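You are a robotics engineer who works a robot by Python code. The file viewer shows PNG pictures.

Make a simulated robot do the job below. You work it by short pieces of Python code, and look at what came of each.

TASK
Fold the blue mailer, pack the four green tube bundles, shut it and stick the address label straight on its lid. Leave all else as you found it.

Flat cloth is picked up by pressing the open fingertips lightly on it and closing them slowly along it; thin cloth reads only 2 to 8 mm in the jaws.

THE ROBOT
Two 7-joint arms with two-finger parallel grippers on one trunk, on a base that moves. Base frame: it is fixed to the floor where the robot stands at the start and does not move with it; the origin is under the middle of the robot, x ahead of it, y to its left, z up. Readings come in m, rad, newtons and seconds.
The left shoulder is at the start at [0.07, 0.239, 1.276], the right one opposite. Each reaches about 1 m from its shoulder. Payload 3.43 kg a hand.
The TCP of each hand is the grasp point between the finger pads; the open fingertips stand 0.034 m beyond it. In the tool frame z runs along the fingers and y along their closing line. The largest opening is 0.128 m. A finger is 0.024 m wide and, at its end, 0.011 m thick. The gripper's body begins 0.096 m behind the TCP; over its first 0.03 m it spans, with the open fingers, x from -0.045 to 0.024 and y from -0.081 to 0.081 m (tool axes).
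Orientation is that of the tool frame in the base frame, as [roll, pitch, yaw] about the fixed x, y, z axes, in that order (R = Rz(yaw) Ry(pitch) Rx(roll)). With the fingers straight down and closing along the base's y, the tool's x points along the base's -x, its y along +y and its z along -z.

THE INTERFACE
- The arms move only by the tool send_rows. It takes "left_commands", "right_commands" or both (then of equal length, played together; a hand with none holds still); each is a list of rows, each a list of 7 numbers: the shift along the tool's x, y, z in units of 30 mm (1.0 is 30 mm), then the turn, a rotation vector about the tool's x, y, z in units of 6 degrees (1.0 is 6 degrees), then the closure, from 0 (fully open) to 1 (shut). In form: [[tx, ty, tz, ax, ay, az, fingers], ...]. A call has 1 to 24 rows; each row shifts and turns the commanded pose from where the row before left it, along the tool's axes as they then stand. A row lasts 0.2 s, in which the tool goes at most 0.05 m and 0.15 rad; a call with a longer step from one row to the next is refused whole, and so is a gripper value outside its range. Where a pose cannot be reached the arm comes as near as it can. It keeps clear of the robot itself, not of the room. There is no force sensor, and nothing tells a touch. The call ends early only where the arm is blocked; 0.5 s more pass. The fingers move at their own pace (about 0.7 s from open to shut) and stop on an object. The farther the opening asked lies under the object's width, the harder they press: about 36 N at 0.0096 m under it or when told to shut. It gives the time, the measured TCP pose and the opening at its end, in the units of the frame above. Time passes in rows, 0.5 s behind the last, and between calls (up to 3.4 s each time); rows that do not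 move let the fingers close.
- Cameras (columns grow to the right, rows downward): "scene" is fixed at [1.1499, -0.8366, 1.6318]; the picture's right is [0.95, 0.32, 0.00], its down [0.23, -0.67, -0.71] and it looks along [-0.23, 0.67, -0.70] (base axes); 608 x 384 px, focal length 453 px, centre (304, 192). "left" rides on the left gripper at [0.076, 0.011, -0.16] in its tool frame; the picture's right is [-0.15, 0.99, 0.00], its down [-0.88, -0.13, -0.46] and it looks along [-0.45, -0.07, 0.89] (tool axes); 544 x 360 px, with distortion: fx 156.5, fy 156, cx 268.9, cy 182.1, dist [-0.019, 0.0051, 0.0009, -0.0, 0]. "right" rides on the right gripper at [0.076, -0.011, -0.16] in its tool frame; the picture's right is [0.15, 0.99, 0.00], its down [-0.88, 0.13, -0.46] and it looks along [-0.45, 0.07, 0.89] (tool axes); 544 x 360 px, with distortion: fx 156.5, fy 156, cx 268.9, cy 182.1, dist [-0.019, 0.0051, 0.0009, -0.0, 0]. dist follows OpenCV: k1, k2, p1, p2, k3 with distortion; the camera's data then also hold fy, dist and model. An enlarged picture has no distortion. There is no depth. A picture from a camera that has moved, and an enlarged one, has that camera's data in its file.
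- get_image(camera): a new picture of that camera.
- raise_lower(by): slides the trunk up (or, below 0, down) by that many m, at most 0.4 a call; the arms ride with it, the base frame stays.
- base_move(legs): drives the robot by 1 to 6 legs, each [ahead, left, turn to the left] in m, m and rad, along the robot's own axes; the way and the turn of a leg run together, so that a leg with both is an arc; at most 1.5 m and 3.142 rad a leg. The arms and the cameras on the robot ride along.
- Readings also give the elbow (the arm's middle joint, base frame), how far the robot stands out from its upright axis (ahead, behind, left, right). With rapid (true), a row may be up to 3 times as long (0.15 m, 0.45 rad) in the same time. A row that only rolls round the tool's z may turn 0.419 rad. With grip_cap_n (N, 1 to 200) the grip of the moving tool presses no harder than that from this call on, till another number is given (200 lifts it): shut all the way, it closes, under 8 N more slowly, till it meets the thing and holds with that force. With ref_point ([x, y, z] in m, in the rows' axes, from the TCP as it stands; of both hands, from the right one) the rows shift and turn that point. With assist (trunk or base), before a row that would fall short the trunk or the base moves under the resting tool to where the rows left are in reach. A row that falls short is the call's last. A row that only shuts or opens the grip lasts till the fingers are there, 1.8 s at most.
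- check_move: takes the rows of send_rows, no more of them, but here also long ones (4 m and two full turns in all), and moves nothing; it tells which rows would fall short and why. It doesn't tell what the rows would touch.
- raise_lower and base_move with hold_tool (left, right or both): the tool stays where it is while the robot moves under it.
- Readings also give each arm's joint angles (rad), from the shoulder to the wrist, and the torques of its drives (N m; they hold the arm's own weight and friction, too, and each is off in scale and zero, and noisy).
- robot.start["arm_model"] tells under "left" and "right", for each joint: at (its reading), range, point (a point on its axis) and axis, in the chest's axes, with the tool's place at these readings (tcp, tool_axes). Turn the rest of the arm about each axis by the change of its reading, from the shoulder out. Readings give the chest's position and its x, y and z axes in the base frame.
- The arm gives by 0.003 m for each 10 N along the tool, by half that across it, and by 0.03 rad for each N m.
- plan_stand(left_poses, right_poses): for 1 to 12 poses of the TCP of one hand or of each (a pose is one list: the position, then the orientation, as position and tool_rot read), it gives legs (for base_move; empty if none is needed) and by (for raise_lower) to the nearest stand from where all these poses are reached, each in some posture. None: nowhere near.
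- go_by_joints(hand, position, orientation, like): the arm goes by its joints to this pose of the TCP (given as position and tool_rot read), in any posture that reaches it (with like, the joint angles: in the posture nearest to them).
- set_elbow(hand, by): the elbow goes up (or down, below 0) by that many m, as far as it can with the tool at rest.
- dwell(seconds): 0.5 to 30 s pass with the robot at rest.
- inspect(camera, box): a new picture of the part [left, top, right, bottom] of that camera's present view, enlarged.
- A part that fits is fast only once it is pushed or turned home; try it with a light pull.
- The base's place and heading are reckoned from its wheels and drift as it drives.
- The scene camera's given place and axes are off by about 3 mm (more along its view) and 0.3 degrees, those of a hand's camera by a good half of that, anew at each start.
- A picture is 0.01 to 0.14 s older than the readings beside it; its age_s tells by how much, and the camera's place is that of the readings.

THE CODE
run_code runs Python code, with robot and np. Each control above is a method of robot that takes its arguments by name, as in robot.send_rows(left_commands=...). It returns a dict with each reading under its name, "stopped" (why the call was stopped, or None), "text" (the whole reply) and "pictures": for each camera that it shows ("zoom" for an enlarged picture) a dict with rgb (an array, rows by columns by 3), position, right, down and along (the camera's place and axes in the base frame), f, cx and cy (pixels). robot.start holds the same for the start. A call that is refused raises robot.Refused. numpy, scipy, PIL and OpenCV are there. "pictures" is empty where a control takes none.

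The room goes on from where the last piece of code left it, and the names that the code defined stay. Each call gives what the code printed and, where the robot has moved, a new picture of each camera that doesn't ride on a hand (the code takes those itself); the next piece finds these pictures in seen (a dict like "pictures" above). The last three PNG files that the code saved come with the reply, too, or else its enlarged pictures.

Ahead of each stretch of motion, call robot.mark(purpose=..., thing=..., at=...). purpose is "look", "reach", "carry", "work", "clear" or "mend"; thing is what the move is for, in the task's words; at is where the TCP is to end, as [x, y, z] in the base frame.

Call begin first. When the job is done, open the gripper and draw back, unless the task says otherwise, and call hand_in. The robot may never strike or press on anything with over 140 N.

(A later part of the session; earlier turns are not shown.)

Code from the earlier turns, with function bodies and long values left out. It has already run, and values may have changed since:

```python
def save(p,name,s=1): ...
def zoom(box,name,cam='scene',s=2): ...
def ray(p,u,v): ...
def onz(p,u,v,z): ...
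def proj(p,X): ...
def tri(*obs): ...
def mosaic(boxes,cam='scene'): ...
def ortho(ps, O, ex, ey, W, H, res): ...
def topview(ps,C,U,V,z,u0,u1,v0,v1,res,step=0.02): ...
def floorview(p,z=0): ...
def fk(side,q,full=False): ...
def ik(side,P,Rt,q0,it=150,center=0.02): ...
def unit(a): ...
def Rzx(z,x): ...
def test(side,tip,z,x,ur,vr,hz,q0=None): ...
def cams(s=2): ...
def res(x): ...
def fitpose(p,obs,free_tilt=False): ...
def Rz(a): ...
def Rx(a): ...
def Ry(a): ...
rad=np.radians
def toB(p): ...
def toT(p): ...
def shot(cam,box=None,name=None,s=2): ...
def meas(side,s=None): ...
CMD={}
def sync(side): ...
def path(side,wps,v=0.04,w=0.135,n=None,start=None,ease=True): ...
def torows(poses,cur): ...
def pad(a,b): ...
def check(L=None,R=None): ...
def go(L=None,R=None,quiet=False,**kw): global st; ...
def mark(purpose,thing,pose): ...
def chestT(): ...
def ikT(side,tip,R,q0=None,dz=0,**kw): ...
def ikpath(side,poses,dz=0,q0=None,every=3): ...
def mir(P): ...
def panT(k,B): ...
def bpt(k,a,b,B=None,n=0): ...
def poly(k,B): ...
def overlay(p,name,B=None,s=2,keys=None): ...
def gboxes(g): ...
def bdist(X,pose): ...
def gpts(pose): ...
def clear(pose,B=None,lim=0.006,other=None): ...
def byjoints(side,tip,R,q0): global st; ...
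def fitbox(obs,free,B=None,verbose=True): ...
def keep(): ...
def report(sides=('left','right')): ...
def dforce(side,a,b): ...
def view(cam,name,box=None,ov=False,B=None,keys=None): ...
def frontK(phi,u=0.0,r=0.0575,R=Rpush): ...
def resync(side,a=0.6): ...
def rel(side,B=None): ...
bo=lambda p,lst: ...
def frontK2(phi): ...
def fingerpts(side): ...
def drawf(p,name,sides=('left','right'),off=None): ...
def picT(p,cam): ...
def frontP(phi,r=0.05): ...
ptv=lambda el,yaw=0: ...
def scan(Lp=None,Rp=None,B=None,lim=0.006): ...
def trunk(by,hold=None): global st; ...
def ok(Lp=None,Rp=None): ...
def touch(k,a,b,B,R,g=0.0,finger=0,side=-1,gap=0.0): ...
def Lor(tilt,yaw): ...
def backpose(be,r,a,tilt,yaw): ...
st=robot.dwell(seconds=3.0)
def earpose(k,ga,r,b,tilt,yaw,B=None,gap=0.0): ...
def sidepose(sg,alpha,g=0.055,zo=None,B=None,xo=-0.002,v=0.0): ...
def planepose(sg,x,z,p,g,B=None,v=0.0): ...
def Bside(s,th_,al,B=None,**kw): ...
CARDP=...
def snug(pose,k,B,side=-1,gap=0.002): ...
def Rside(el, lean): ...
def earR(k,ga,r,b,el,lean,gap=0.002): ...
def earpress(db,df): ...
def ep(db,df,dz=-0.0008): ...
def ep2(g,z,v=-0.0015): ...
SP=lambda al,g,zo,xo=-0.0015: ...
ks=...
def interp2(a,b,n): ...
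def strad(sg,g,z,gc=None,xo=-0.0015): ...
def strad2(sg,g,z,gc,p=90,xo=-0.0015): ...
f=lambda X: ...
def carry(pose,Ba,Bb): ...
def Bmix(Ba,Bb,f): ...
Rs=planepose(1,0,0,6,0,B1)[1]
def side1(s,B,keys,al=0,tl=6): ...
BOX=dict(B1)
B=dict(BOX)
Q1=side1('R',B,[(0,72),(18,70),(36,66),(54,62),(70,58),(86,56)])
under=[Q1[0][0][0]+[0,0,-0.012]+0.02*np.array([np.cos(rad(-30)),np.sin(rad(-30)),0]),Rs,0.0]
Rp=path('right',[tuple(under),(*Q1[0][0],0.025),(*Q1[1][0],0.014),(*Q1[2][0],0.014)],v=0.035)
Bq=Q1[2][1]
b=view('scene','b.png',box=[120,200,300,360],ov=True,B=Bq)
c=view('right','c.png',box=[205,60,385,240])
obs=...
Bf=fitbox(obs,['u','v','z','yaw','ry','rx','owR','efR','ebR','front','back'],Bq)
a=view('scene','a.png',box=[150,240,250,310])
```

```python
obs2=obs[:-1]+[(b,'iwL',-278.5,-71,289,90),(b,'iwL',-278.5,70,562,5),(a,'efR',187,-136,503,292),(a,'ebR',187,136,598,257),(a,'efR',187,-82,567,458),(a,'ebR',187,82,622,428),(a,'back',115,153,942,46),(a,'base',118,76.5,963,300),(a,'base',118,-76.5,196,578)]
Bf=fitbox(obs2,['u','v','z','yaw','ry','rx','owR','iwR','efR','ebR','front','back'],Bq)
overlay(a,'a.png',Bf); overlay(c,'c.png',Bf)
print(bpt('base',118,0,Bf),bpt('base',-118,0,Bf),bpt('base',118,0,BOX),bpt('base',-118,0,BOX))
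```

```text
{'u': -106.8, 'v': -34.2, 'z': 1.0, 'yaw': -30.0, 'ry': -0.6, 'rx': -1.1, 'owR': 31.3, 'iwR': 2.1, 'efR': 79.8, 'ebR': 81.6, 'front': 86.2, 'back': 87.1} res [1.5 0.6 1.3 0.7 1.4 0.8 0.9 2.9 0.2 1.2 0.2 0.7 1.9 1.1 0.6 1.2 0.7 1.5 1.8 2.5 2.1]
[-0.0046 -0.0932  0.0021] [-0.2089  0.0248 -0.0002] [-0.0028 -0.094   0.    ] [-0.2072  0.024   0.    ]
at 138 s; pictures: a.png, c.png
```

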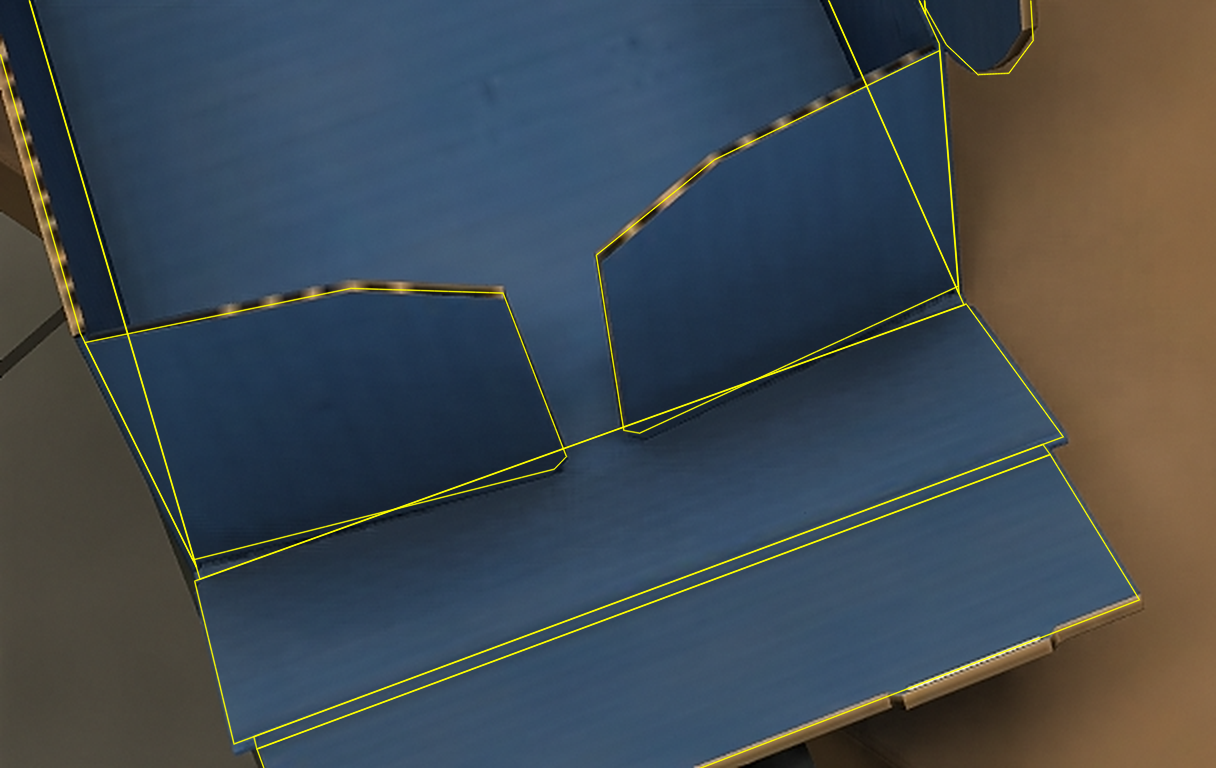

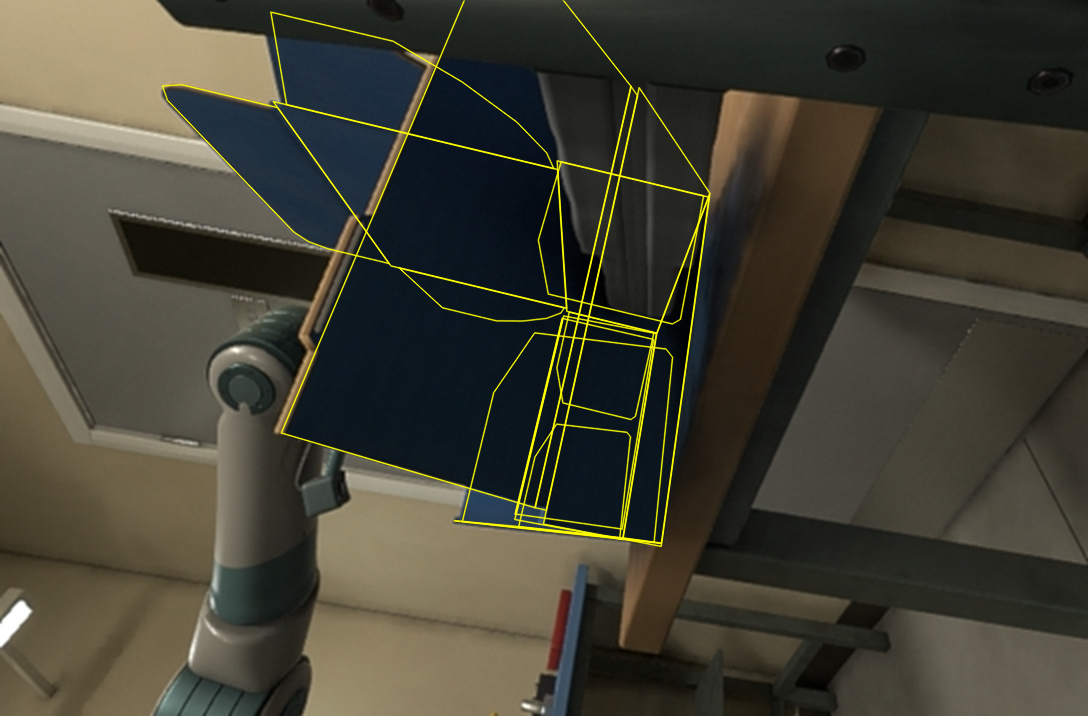

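```python
B=dict(BOX,c=np.array([-0.106,-0.0346,0.0]))
Q1=side1('R',B,[(54,62),(70,58),(86,56)])
Rp=path('right',[(*q[0],0.011) for q in Q1])
print(len(Rp),ok(None,Rp))
go(R=Rp)
Bq=dict(Q1[-1][1],efR=90,ebR=90)
b=view('scene','b.png',box=[120,180,300,340],ov=True,B=Bq); c=view('right','c.png',box=[165,40,405,260],ov=True,B=Bq,keys=['owR','iwR','topR','front'])
```

```text
7 True
left tip [-203.6   21.8   14. ] dev [-1.1  0.3 -0.1] rot [-0.13  0.23 -0.24] w 0.0088 q [ 1.47  0.33 -1.6   1.64  1.46 -1.52  0.78] el [-0.52 -0.1   0.31]
right tip [  2.1 -97.7  55.6] dev [-0.7 -0.3 -0. ] rot [-0.13  0.11 -0.05] w 0.0001 q [-0.2   0.47  0.16  2.19  1.68 -1.    0.58] el [ 0.27 -0.55 -0.03]
t 140.0 chest z 1.1543 None {"right joints allow a turn about the tool's z of": [3.316, -3.491]}
at 140 s; pictures: scene, b.png, c.png
```

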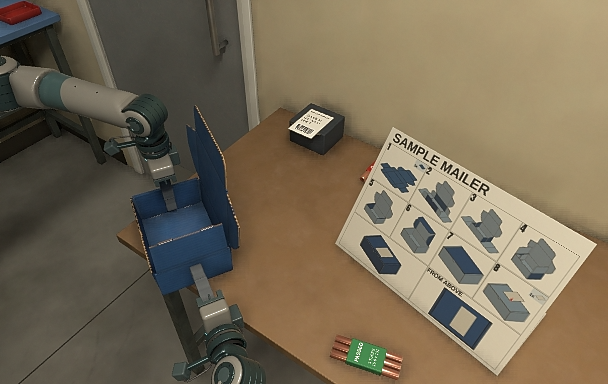

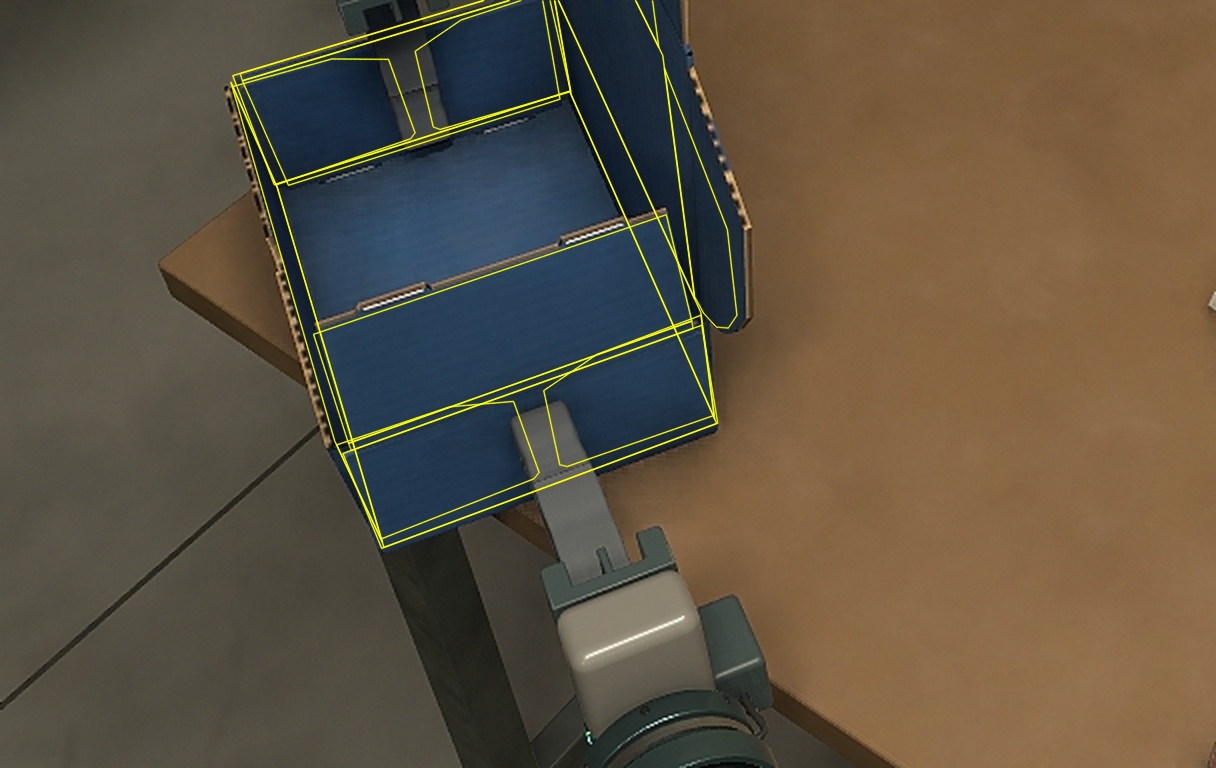

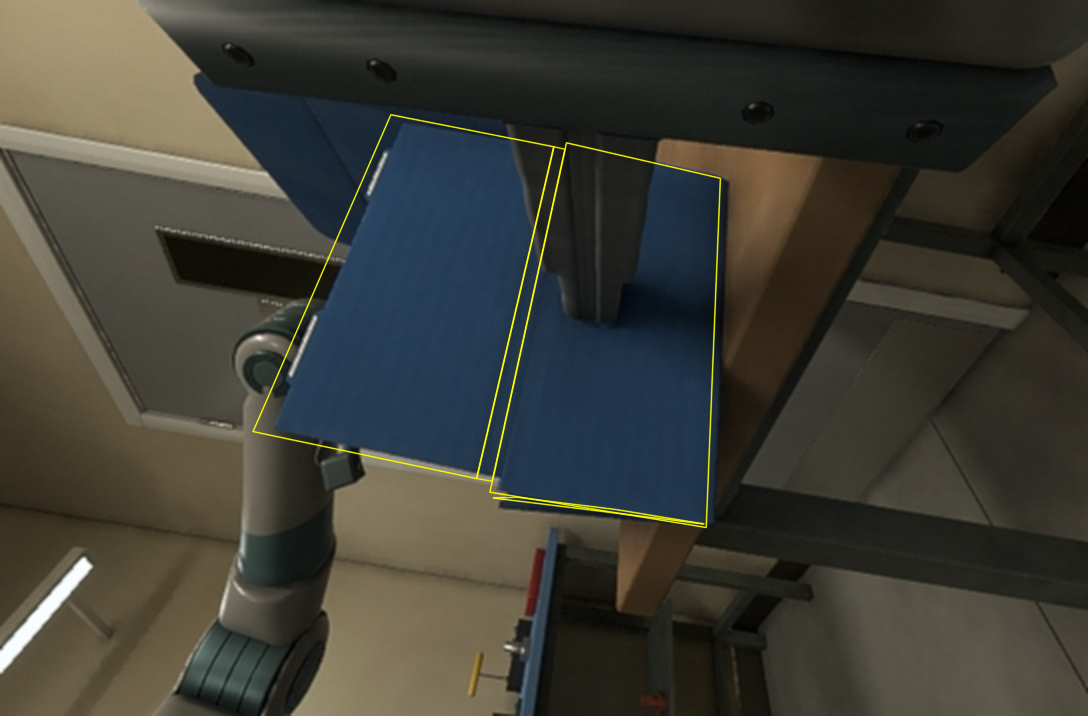

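```python
a=view('scene','a.png',box=[150,215,250,300])
```

```text
at 140 s; pictures: a.png
```

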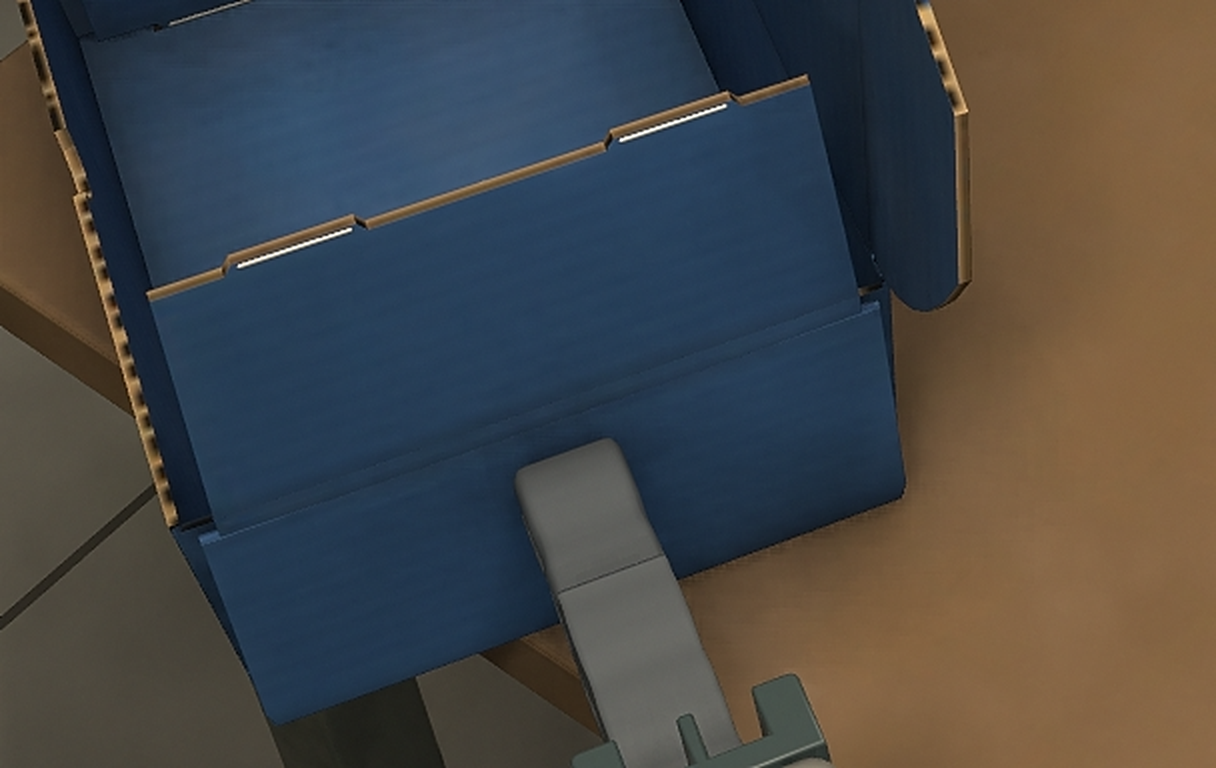

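```python
obs3=[(a,'iwR',278.5,-71,149,297),(a,'iwR',278.5,70,808,80),(a,'owR',196.5,-77.5,201,540),(a,'owR',196.5,77,878,305),(a,'front',115,-154,172,526),(a,'back',115,153,886,286),(a,'base',118,-76.5,272,720),(a,'base',118,76.5,904,490),(a,'iwL',-278.5,-71,95,41),
(c,'iwR',278.5,-71,277,431),(c,'iwR',278.5,70,402,126),(c,'base',118,-76.5,713,523),(c,'base',118,76.5,727,181),(c,'owR',196.5,-77.5,501,495),(c,'front',115,-154,498,508)]
Bf=fitbox(obs3,['u','v','z','yaw','ry','rx','owR','iwR','front','back'],Bq)
overlay(a,'a.png',Bf)
print(bpt('base',118,0,Bf),bpt('base',118,0,B))
K2=ks+[(106,.055,-.027),(117,.055,-.032),(126,.055,-.037)]
PS=[sidepose(1,al,g,zo,B,xo=-0.0015) for al,g,zo in K2]
for k,(q,d,p) in zip(K2,PS): print(k,np.round(q[0],3),round(d,3),round(p,1),clear(q,Bside('R',90,k[0],B,efR=90,ebR=90),0.002,other=CMD['left']))
```

```text
{'u': -106.7, 'v': -35.0, 'z': -3.8, 'yaw': -30.0, 'ry': 0.2, 'rx': -0.7, 'owR': 86.8, 'iwR': 3.2, 'front': 85.4, 'back': 86.5} res [0.8 0.5 0.8 0.5 0.4 2.2 2.2 1.8 1.4 2.  2.  2.5 1.6 1.5 1.2]
[-0.0045 -0.094  -0.0041] [-0.0038 -0.0936  0.    ]
(10, 0.08, -0.022) [-0.006 -0.092  0.095] 0.052 6.5 [('owR', 'f-tip', 1.6), ('iwR', 'f+tip', 2.0)]
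(25, 0.08, -0.023) [-0.012 -0.089  0.093] 0.052 16.7 [('owR', 'f-tip', 1.5), ('iwR', 'f+tip', 1.9)]
(40, 0.08, -0.025) [-0.018 -0.085  0.088] 0.052 26.4 [('iwR', 'f+tip', 1.8)]
(55, 0.075, -0.025) [-0.022 -0.083  0.083] 0.051 36.2 []
(70, 0.07, -0.025) [-0.024 -0.082  0.076] 0.05 46.3 [('iwR', 'f+tip', 1.5)]
(82, 0.065, -0.025) [-0.025 -0.081  0.071] 0.048 54.4 [('iwR', 'f+tip', 0.9)]
(94, 0.06, -0.026) [-0.025 -0.081  0.066] 0.047 61.7 [('iwR', 'f+tip', 1.0)]
(106, 0.055, -0.027) [-0.025 -0.081  0.06 ] 0.047 69.4 [('iwR', 'f+tip', 1.2)]
(117, 0.055, -0.032) [-0.026 -0.081  0.052] 0.052 76.3 [('iwR', 'f+tip', 1.7)]
(126, 0.055, -0.037) [-0.026 -0.081  0.044] 0.058 82.7 [('owR', 'f-tip', 1.7), ('iwR', 'f+tip', 1.6)]
at 140 s; pictures: a.png
```

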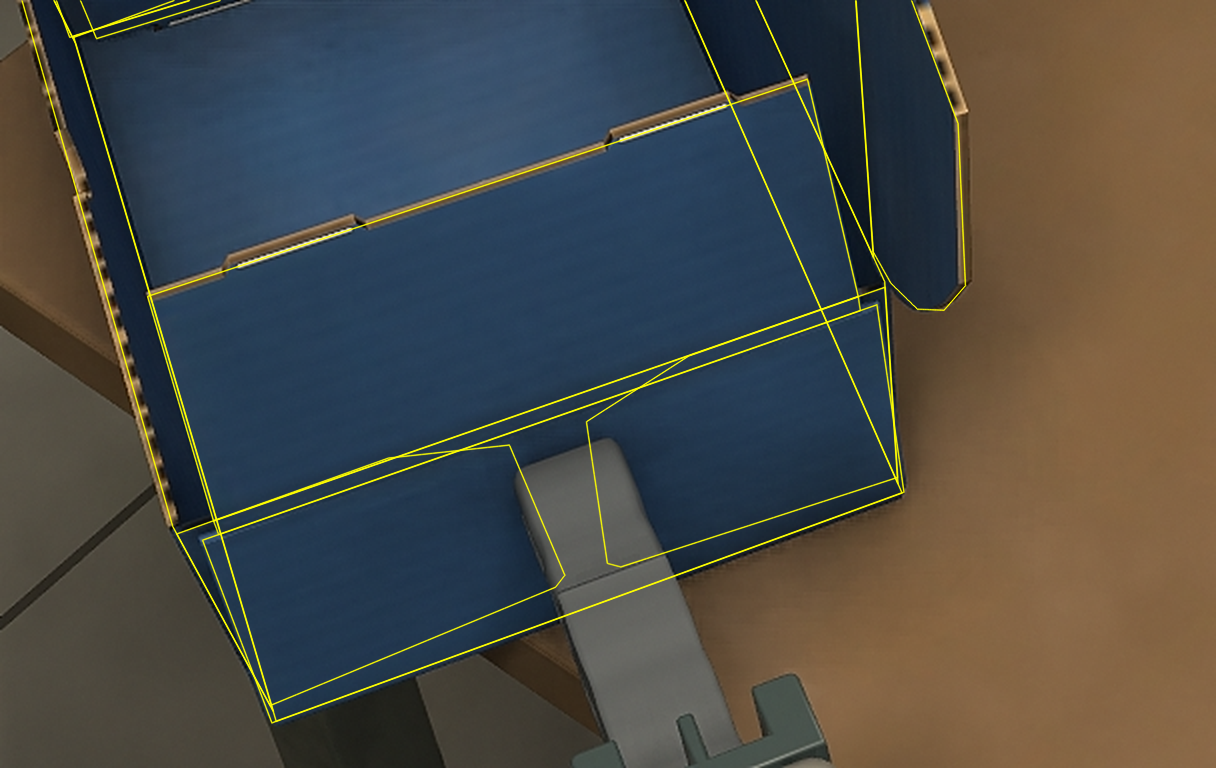

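```python
c0=CMD['right']; q0=PS[0][0]
Rp=[]
for f,g in [(0.25,0.0),(0.6,0.02),(0.88,0.048),(1,0.07),(1,0.08)]:
    Rp.append([c0[0]+(q0[0]-c0[0])*f,q0[1] if f==1 else c0[1],g])
for i in range(6): Rp+=interp2(PS[i][0],PS[i+1][0],2)
print(len(Rp),ok(None,Rp))
mark('work','blue mailer: right side wall',Rp[-1])
go(R=Rp)
Bq=Bside('R',90,94,B,efR=90,ebR=90)
b=view('scene','b.png',box=[120,150,300,310]); c=view('right','c.png',box=[165,40,405,260],ov=True,B=Bq,keys=['owR','iwR','topR','front'])
l=view('left','l.png')
```

```text
17 True
left tip [-205.5   21.6   12.8] dev [-3.1  0.1 -1.2] rot [ 0.05  0.32 -0.07] w 0.0088 q [ 1.47  0.34 -1.6   1.65  1.46 -1.52  0.79] el [-0.52 -0.1   0.31]
right tip [-24.8 -81.3  66.9] dev [ 0.6 -0.2  1.4] rot [ 0.07  0.   -0.23] w 0.0604 q [ 0.66  0.66 -0.52  2.36  1.18 -1.79  1.7 ] el [ 0.32 -0.27  0.09]
t 143.9 chest z 1.1543 None {"right joints allow a turn about the tool's z of": [1.396, -4.887]}
at 144 s; pictures: scene, b.png, c.png, l.png
```

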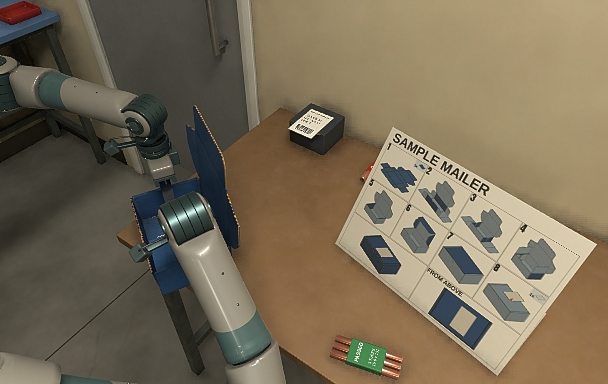

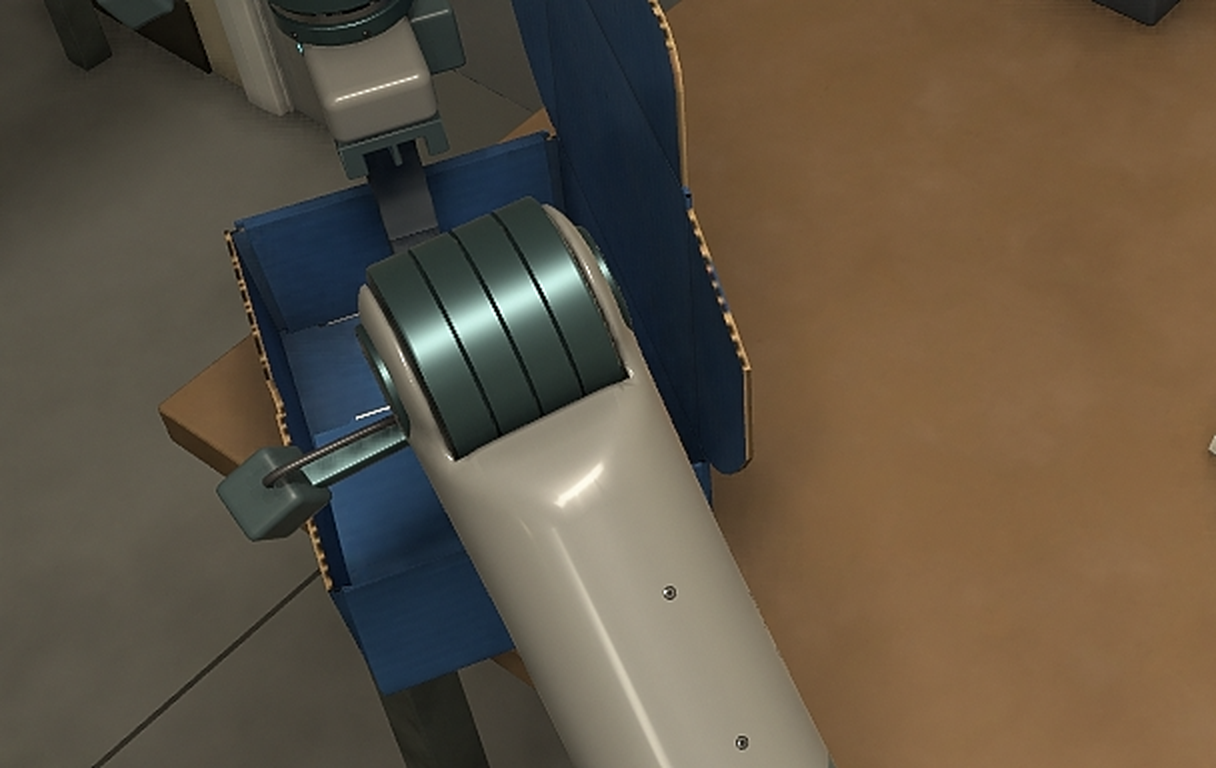

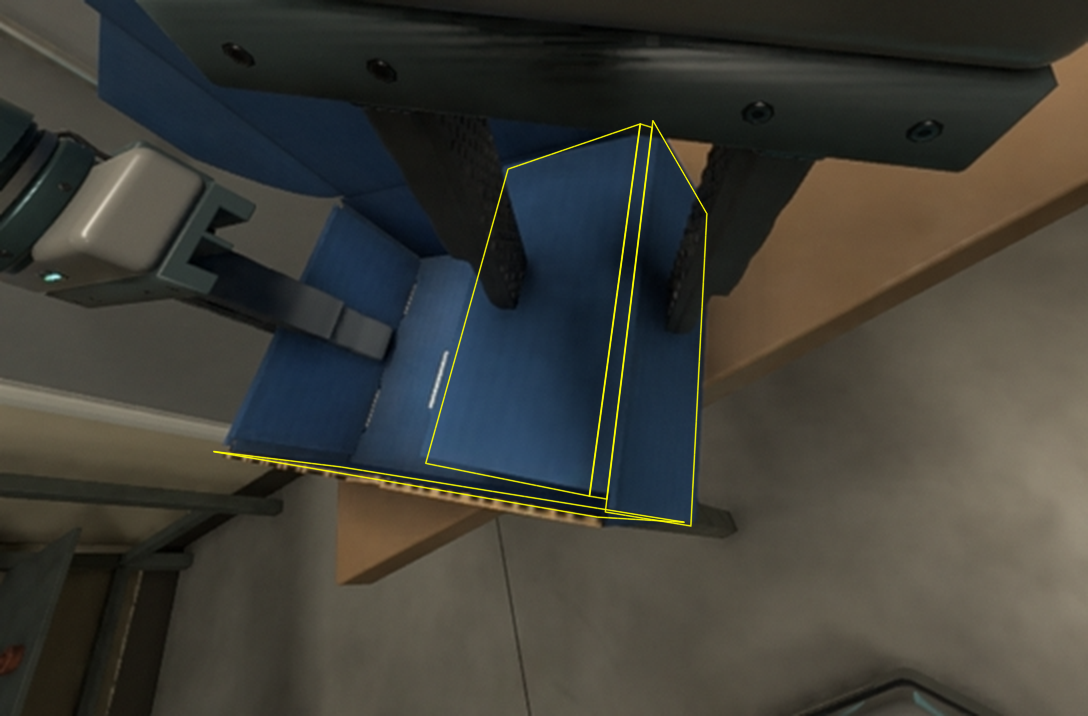

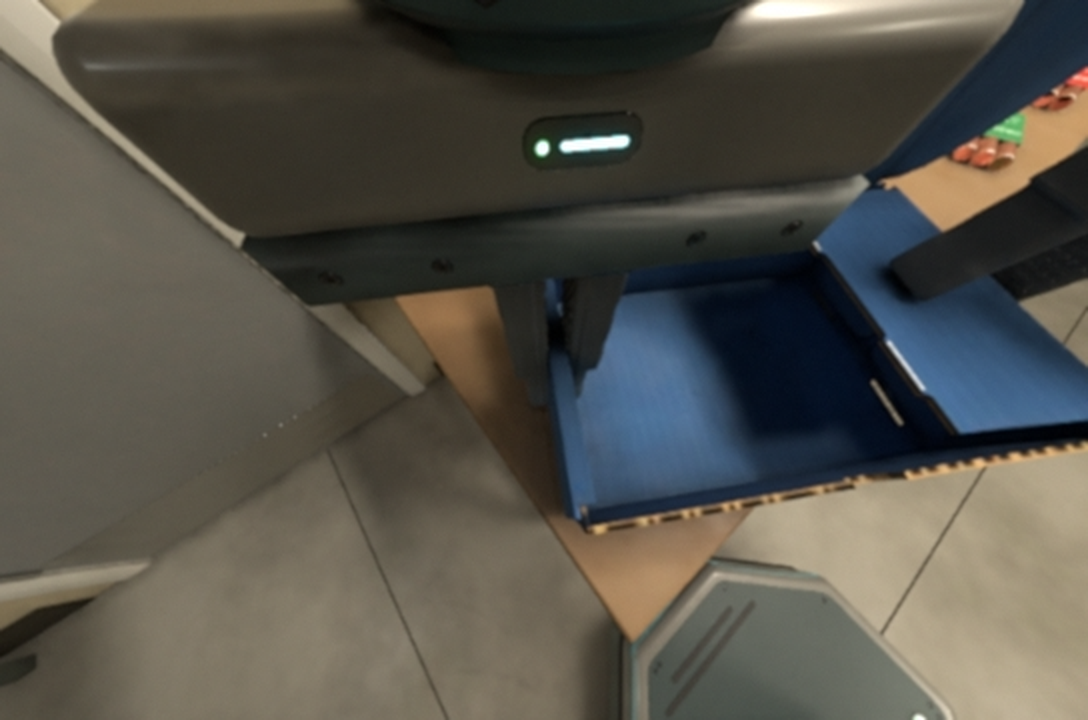

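```python
B=dict(BOX,c=np.array([-0.1052,-0.035,0.0]))
PS=[sidepose(1,al,g,zo,B,xo=-0.0015) for al,g,zo in K2]
Rp=interp2(CMD['right'],PS[7][0],2)+interp2(PS[7][0],PS[8][0],2)+interp2(PS[8][0],PS[9][0],2)
seq=[(.052,.037,.055,87),(.046,.029,.052,90),(.040,.021,.046,90),(.034,.013,.040,90),(.028,.012,.034,90),(.022,.012,.028,89),(.016,.012,.022,88),(.011,.012,.016,88),(.009,.012,.010,89),(.009,.012,0.0,89),(.009,.012,0.0,89)]
for g,z,gc,p in seq: Rp.append(planepose(1,-0.0015+g/2,z,p,gc,B))
print(len(Rp),ok(None,Rp), [c for r in Rp for c in clear(r,B,-1,other=CMD['left']) if c[0]=='hand'])
go(R=Rp)
c=view('right','c.png',box=[165,40,405,260]); l=view('left','l.png',box=[40,100,280,260])
```

```text
17 True []
left tip [-204.2   21.    13.6] dev [-1.8 -0.6 -0.4] rot [ 0.05  0.32 -0.07] w 0.0088 q [ 1.47  0.34 -1.6   1.65  1.46 -1.52  0.78] el [-0.52 -0.1   0.31]
right tip [ -5.2 -92.8  14.6] dev [ 0.4 -0.3  2.6] rot [-0.16 -0.5  -0.23] w 0.0087 q [ 1.17  0.69 -1.26  2.17  1.33 -1.77  1.94] el [ 0.32 -0.18  0.22]
t 147.4 chest z 1.1548 None {"right joints allow a turn about the tool's z of": [1.047, -4.887]}
at 147 s; pictures: scene, c.png, l.png
```

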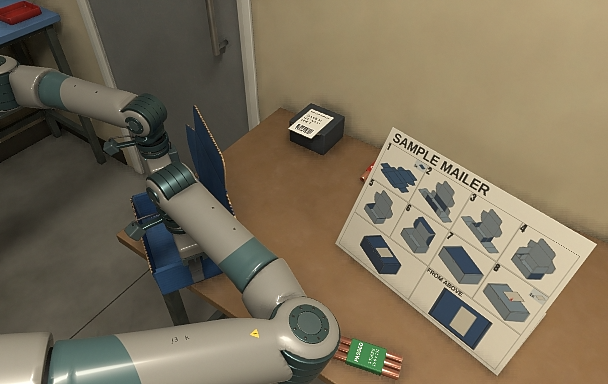

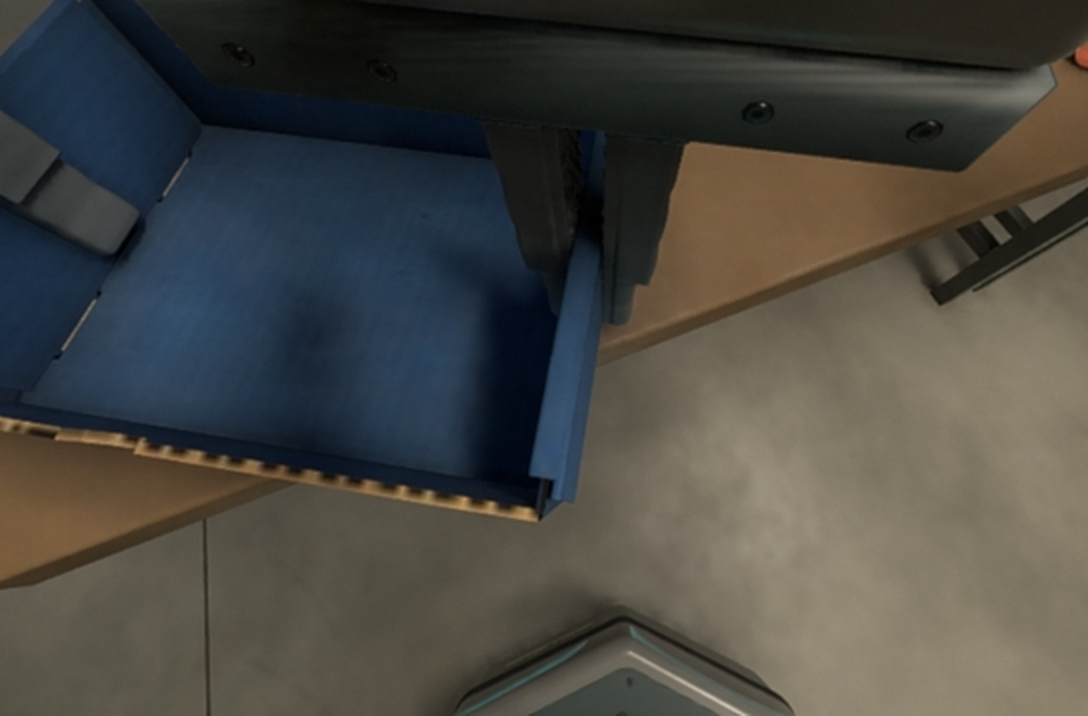

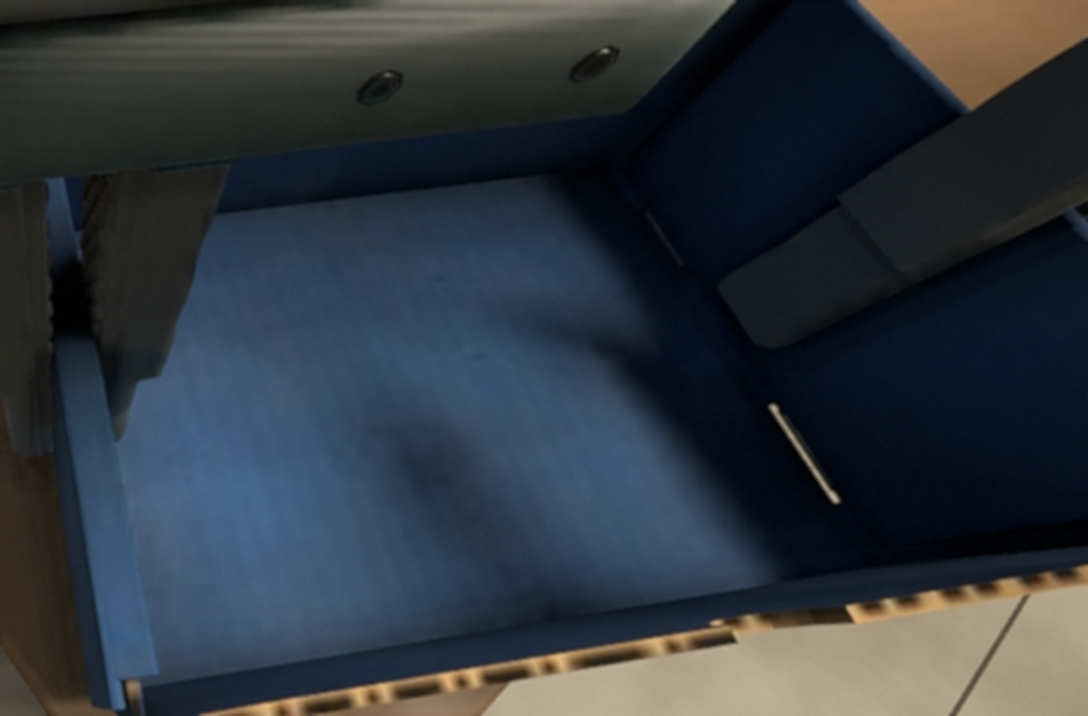

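```python
print({k:v for k,v in st.items() if k not in('pictures','text')})
Bn=dict(BOX,c=np.array([-0.1055,-0.035,0.0]),owR=90,topR=90,iwR=90,efR=90,ebR=90,front=88,back=88); BOX=Bn
B2=dict(Bn,c=np.array([0.015,0.015,0.0]),yaw=0.0)
N=10; fs=(1-np.cos(np.pi*np.arange(1,N+1)/N))/2
Bs=[Bmix(Bn,B2,f) for f in fs]
Lg=list(CMD['left']); Rg=list(CMD['right'])
up=lambda p,dz:[p[0]+[0,0,dz],p[1],p[2]]
Lb=[up(carry(Lg,Bn,b),0.002*np.sin(np.pi*min(1,(i+1)/N))) for i,b in enumerate(Bs)]; Rb=[up(carry(Rg,Bn,b),0.0025+0.002*np.sin(np.pi*(i+1)/N)) for i,b in enumerate(Bs)]
print(ok(Lb,Rb)); q=ikpath('right',Rb); q=ikpath('left',Lb)
print(min(min(bdist(CARDP,r).values()) for r in Rb))
```

```text
{'stopped': None, 't': 147.4, 'left_position': [0.5705, -0.2033, 0.8506], 'left_tool_rot': [3.136, 0.001, -2.317], 'left_grip_width': 0.0088, 'left_joint angles': [1.466, 0.335, -1.6, 1.648, 1.459, -1.517, 0.785], 'left_joint torques': [25.59, -2.17, 7.34, 4.49, 0.13, 0.88, 0.02], 'left_elbow': [0.2348, -0.2538, 1.1111], 'right_position': [0.7397, -0.3581, 0.8516], 'right_tool_rot': [3.133, 0.002, -2.32], 'right_grip_width': 0.0087, 'right_joint angles': [1.168, 0.689, -1.258, 2.168, 1.328, -1.773, 1.937], 'right_joint torques': [17.66, 1.56, 7.62, -0.07, -0.5, 0.77, 0.14], 'right_elbow': [1.0338, -0.5156, 1.0235], "right joints allow a turn about the tool's z of": [1.047, -4.887], 'trunk travel left (down, up)': [-0.636, 0.304], 'robot x, y, heading': [0.4757, -0.7978, 1.354], 'stands out': [0.657, 0.299, 0.415, 0.566], 'chest position': [0.4742, -0.7951, 1.1548], 'chest axes': [[0.214, 0.9768, -0.0037], [-0.9768, 0.214, 0.0002], [0.001, 0.0035, 1.0]]}
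True
0 [ 1.22  0.71 -1.32  2.15  1.35 -1.71  1.9 ] 0.0 0.3 [ 0.32 -0.18  0.24]
3 [ 1.33  0.81 -1.45  2.05  1.4  -1.59  1.58] 0.0 0.42 [ 0.36 -0.2   0.28]
6 [ 1.4   0.88 -1.51  1.88  1.45 -1.52  1.12] 0.0 0.49 [ 0.38 -0.21  0.3 ]
9 [ 1.42  0.89 -1.54  1.79  1.47 -1.49  0.91] 0.0 0.52 [ 0.38 -0.22  0.31]
0 [ 1.47  0.32 -1.61  1.62  1.47 -1.5   0.79] 0.0 0.5 [-0.52 -0.1   0.31]
3 [ 1.49  0.25 -1.64  1.58  1.49 -1.48  0.99] 0.0 0.52 [-0.49 -0.09  0.32]
6 [ 1.5   0.15 -1.65  1.5   1.51 -1.47  1.25] 0.0 0.53 [-0.44 -0.09  0.32]
9 [ 1.51  0.09 -1.67  1.46  1.52 -1.46  1.37] 0.0 0.49 [-0.42 -0.09  0.32]
0.13934134093851677
at 147 s; pictures: scene
```

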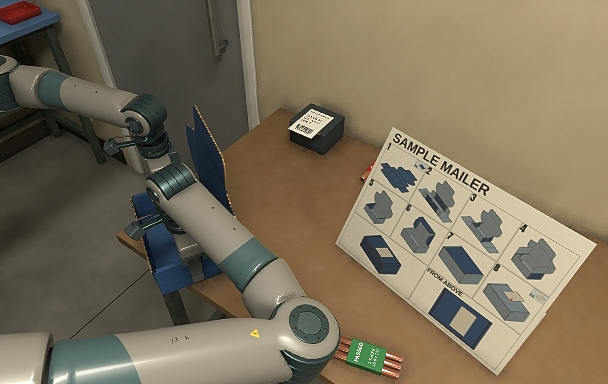

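```python
mark('carry','blue mailer',Rb[-1])
go(L=Lb,R=Rb)
BOX=dict(B2)
s0=st
Lg=list(CMD['left']); Rg=list(CMD['right'])
mark('work','blue mailer: press side walls down',up(Rg,-0.007))
go(L=[Lg,up(Lg,-0.003),up(Lg,-0.006),up(Lg,-0.008)],R=[Rg,up(Rg,-0.003),up(Rg,-0.006),up(Rg,-0.008)],grip_cap_n=12)
print(dforce('left',s0,st)[0],dforce('right',s0,st)[0])
c=view('right','c.png',box=[265,60,425,220]); l=view('left','l.png',box=[100,80,260,240])
```

```text
left tip [-98.8  14.8  14.6] dev [-1.6 -0.7  0.6] rot [-0.17  0.36 -0.16] w 0.0088 q [ 1.45  0.1  -1.57  1.48  1.45 -1.55  1.37] el [-0.42 -0.09  0.3 ]
right tip [132.1  14.7  14.4] dev [ 1.9 -0.5 -0.1] rot [ 0.17 -0.62 -0.03] w 0.0086 q [ 1.23  0.87 -1.26  1.81  1.37 -1.66  0.91] el [ 0.38 -0.22  0.26]
t 150.2 chest z 1.156 None {"left joints allow a turn about the tool's z of": [4.363, -1.571], "right joints allow a turn about the tool's z of": [2.094, -3.84]}
left tip [-99.1  14.6  13.4] dev [-1.8 -0.8  7.3] rot [-0.11  0.19 -0.05] w 0.0088 q [ 1.44  0.1  -1.57  1.47  1.44 -1.54  1.37] el [-0.42 -0.09  0.3 ]
right tip [131.5  15.6  14.2] dev [1.2 0.4 7.7] rot [ 0.23 -0.62 -0.03] w 0.0095 q [ 1.23  0.86 -1.26  1.8   1.36 -1.66  0.9 ] el [ 0.37 -0.22  0.26]
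t 151.4 chest z 1.1556 None {"left joints allow a turn about the tool's z of": [4.363, -1.571], "right joints allow a turn about the tool's z of": [2.094, -3.84]}
[  0.4052  -0.1975 -11.5638] [ -2.8078   1.2385 -14.5895]
at 152 s; pictures: scene, c.png, l.png
```

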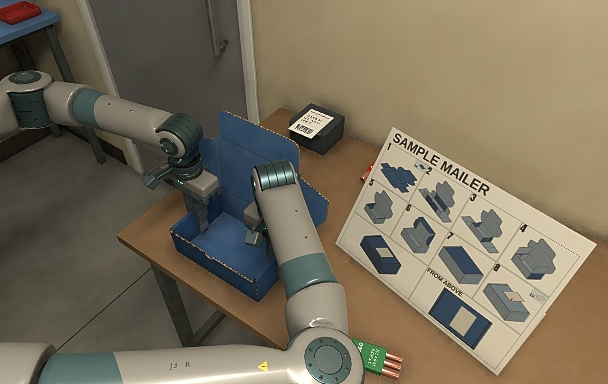

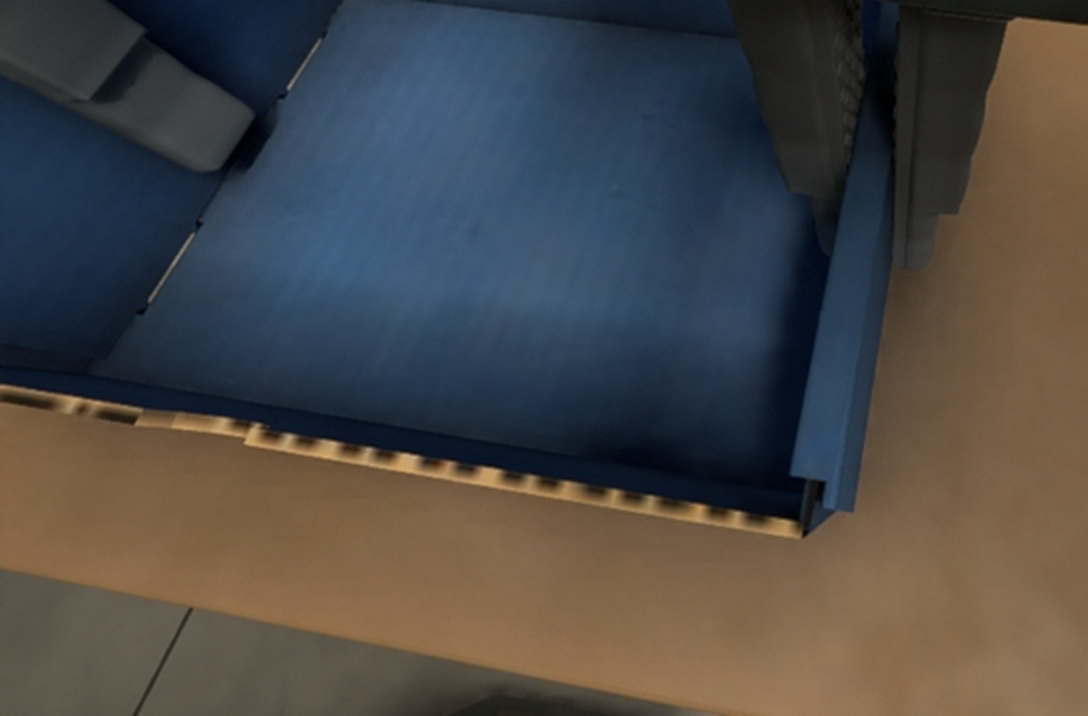

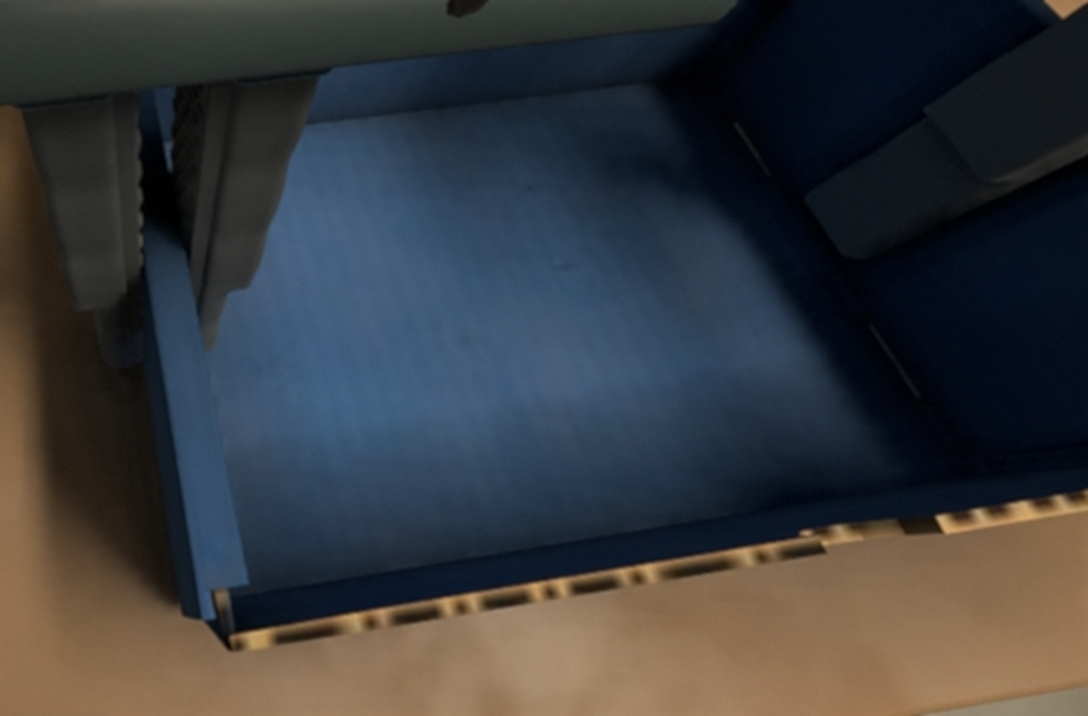

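```python
op=lambda p,g:[p[0],p[1],g]
mark('clear','blue mailer',Rg)
go(L=[op(up(Lg,-0.002),0.0),op(up(Lg,0.002),0.03),op(up(Lg,0.006),0.03)],R=[op(up(Rg,-0.002),0.0),op(up(Rg,0.002),0.03),op(up(Rg,0.006),0.03)],grip_cap_n=200)
c=view('right','c.png',box=[225,60,425,220]); l=view('left','l.png',box=[100,80,300,240])
```

```text
left tip [-98.2  14.9  18.8] dev [-1.  -0.6 -1.3] rot [-0.23  0.19 -0.05] w 0.0298 q [ 1.45  0.1  -1.57  1.48  1.45 -1.56  1.38] el [-0.42 -0.08  0.3 ]
right tip [130.1  15.4  21.6] dev [-0.2  0.3  1.1] rot [-0.29 -0.22 -0.09] w 0.0303 q [ 1.24  0.87 -1.25  1.81  1.38 -1.67  0.91] el [ 0.38 -0.22  0.26]
t 152.8 chest z 1.1553 None {"left joints allow a turn about the tool's z of": [4.363, -1.571], "right joints allow a turn about the tool's z of": [2.094, -3.84]}
at 153 s; pictures: scene, c.png, l.png
```

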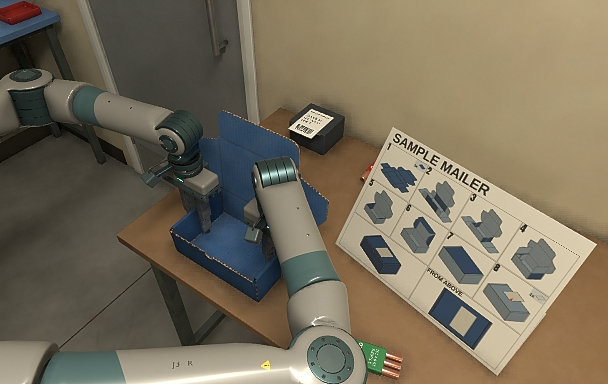

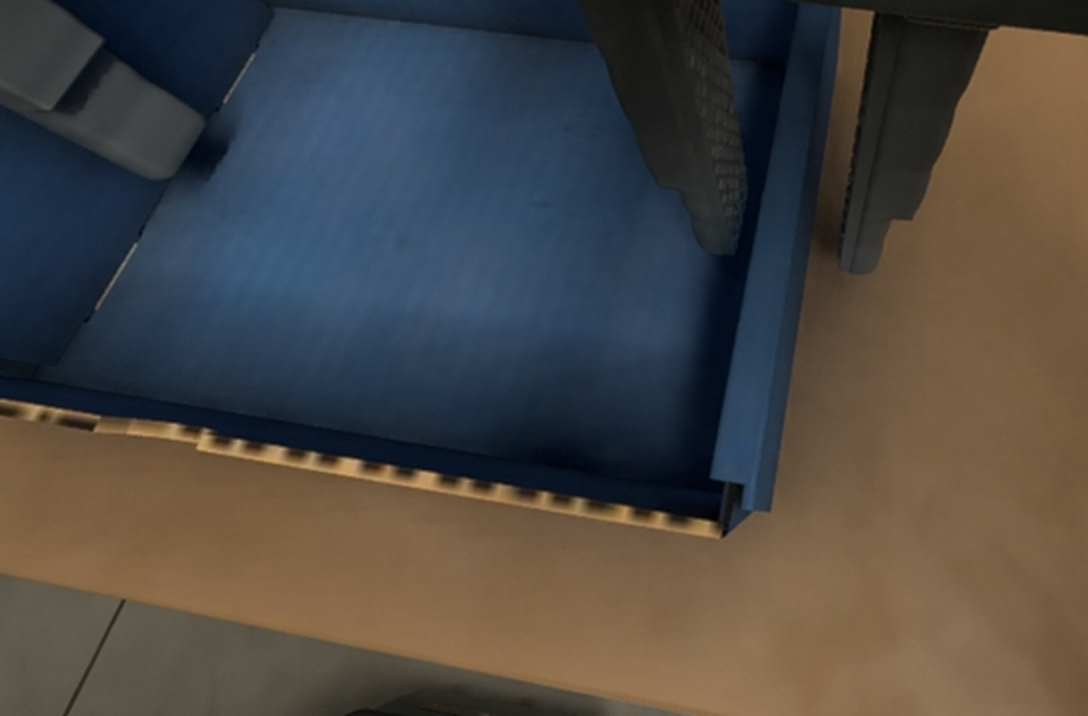

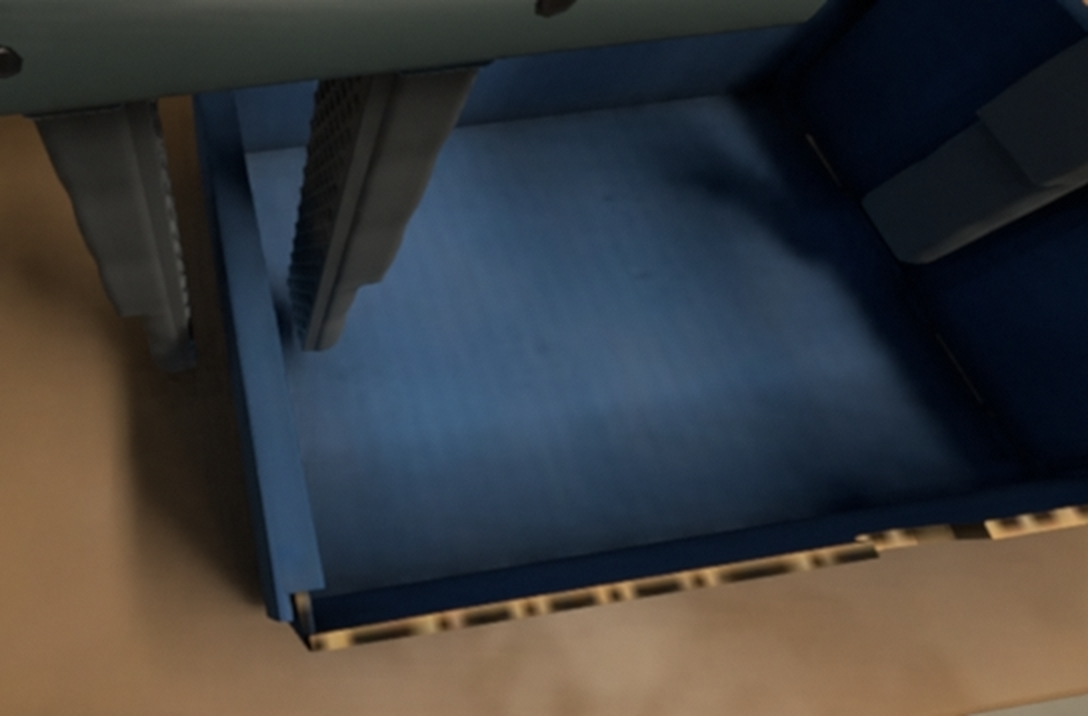

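```python
print({k:v for k,v in robot.start.items() if k not in('pictures','text','arm_model')})
save(robot.start['pictures']['scene'],'a.png',2)
r=view('right','r.png'); l=view('left','l.png')
```

```text
{'stopped': None, 't': 0.0, 'left_position': [0.35, 0.0914, 1.0557], 'left_tool_rot': [-3.14, -0.002, 3.141], 'left_grip_width': 0.1279, 'left_joint angles': [2.328, 0.209, -2.327, 2.508, 1.695, -0.684, 1.944], 'left_joint torques': [16.85, 2.8, 3.52, 1.08, -0.41, 0.17, 0.02], 'left_elbow': [0.3927, 0.3073, 1.5521], 'right_position': [0.5238, -0.2855, 1.0521], 'right_tool_rot': [3.14, -0.001, 3.141], 'right_grip_width': 0.1281, 'right_joint angles': [1.08, 0.838, -0.86, 2.077, -1.712, 2.007, -2.051], 'right_joint torques': [18.4, 5.13, 9.27, 0.92, 0.0, -0.08, 0.01], 'right_elbow': [0.3495, -0.5385, 1.1488], 'trunk travel left (down, up)': [-0.756, 0.184], 'robot x, y, heading': [0.0024, -0.0014, -0.0], 'stands out': [0.578, 0.299, 0.391, 0.627], 'chest position': [0.004, -0.0015, 1.2763], 'chest axes': [[1.0, 0.0, -0.0036], [0.0, 1.0, 0.001], [0.0036, -0.001, 1.0]]}
at 153 s; pictures: a.png, r.png, l.png
```

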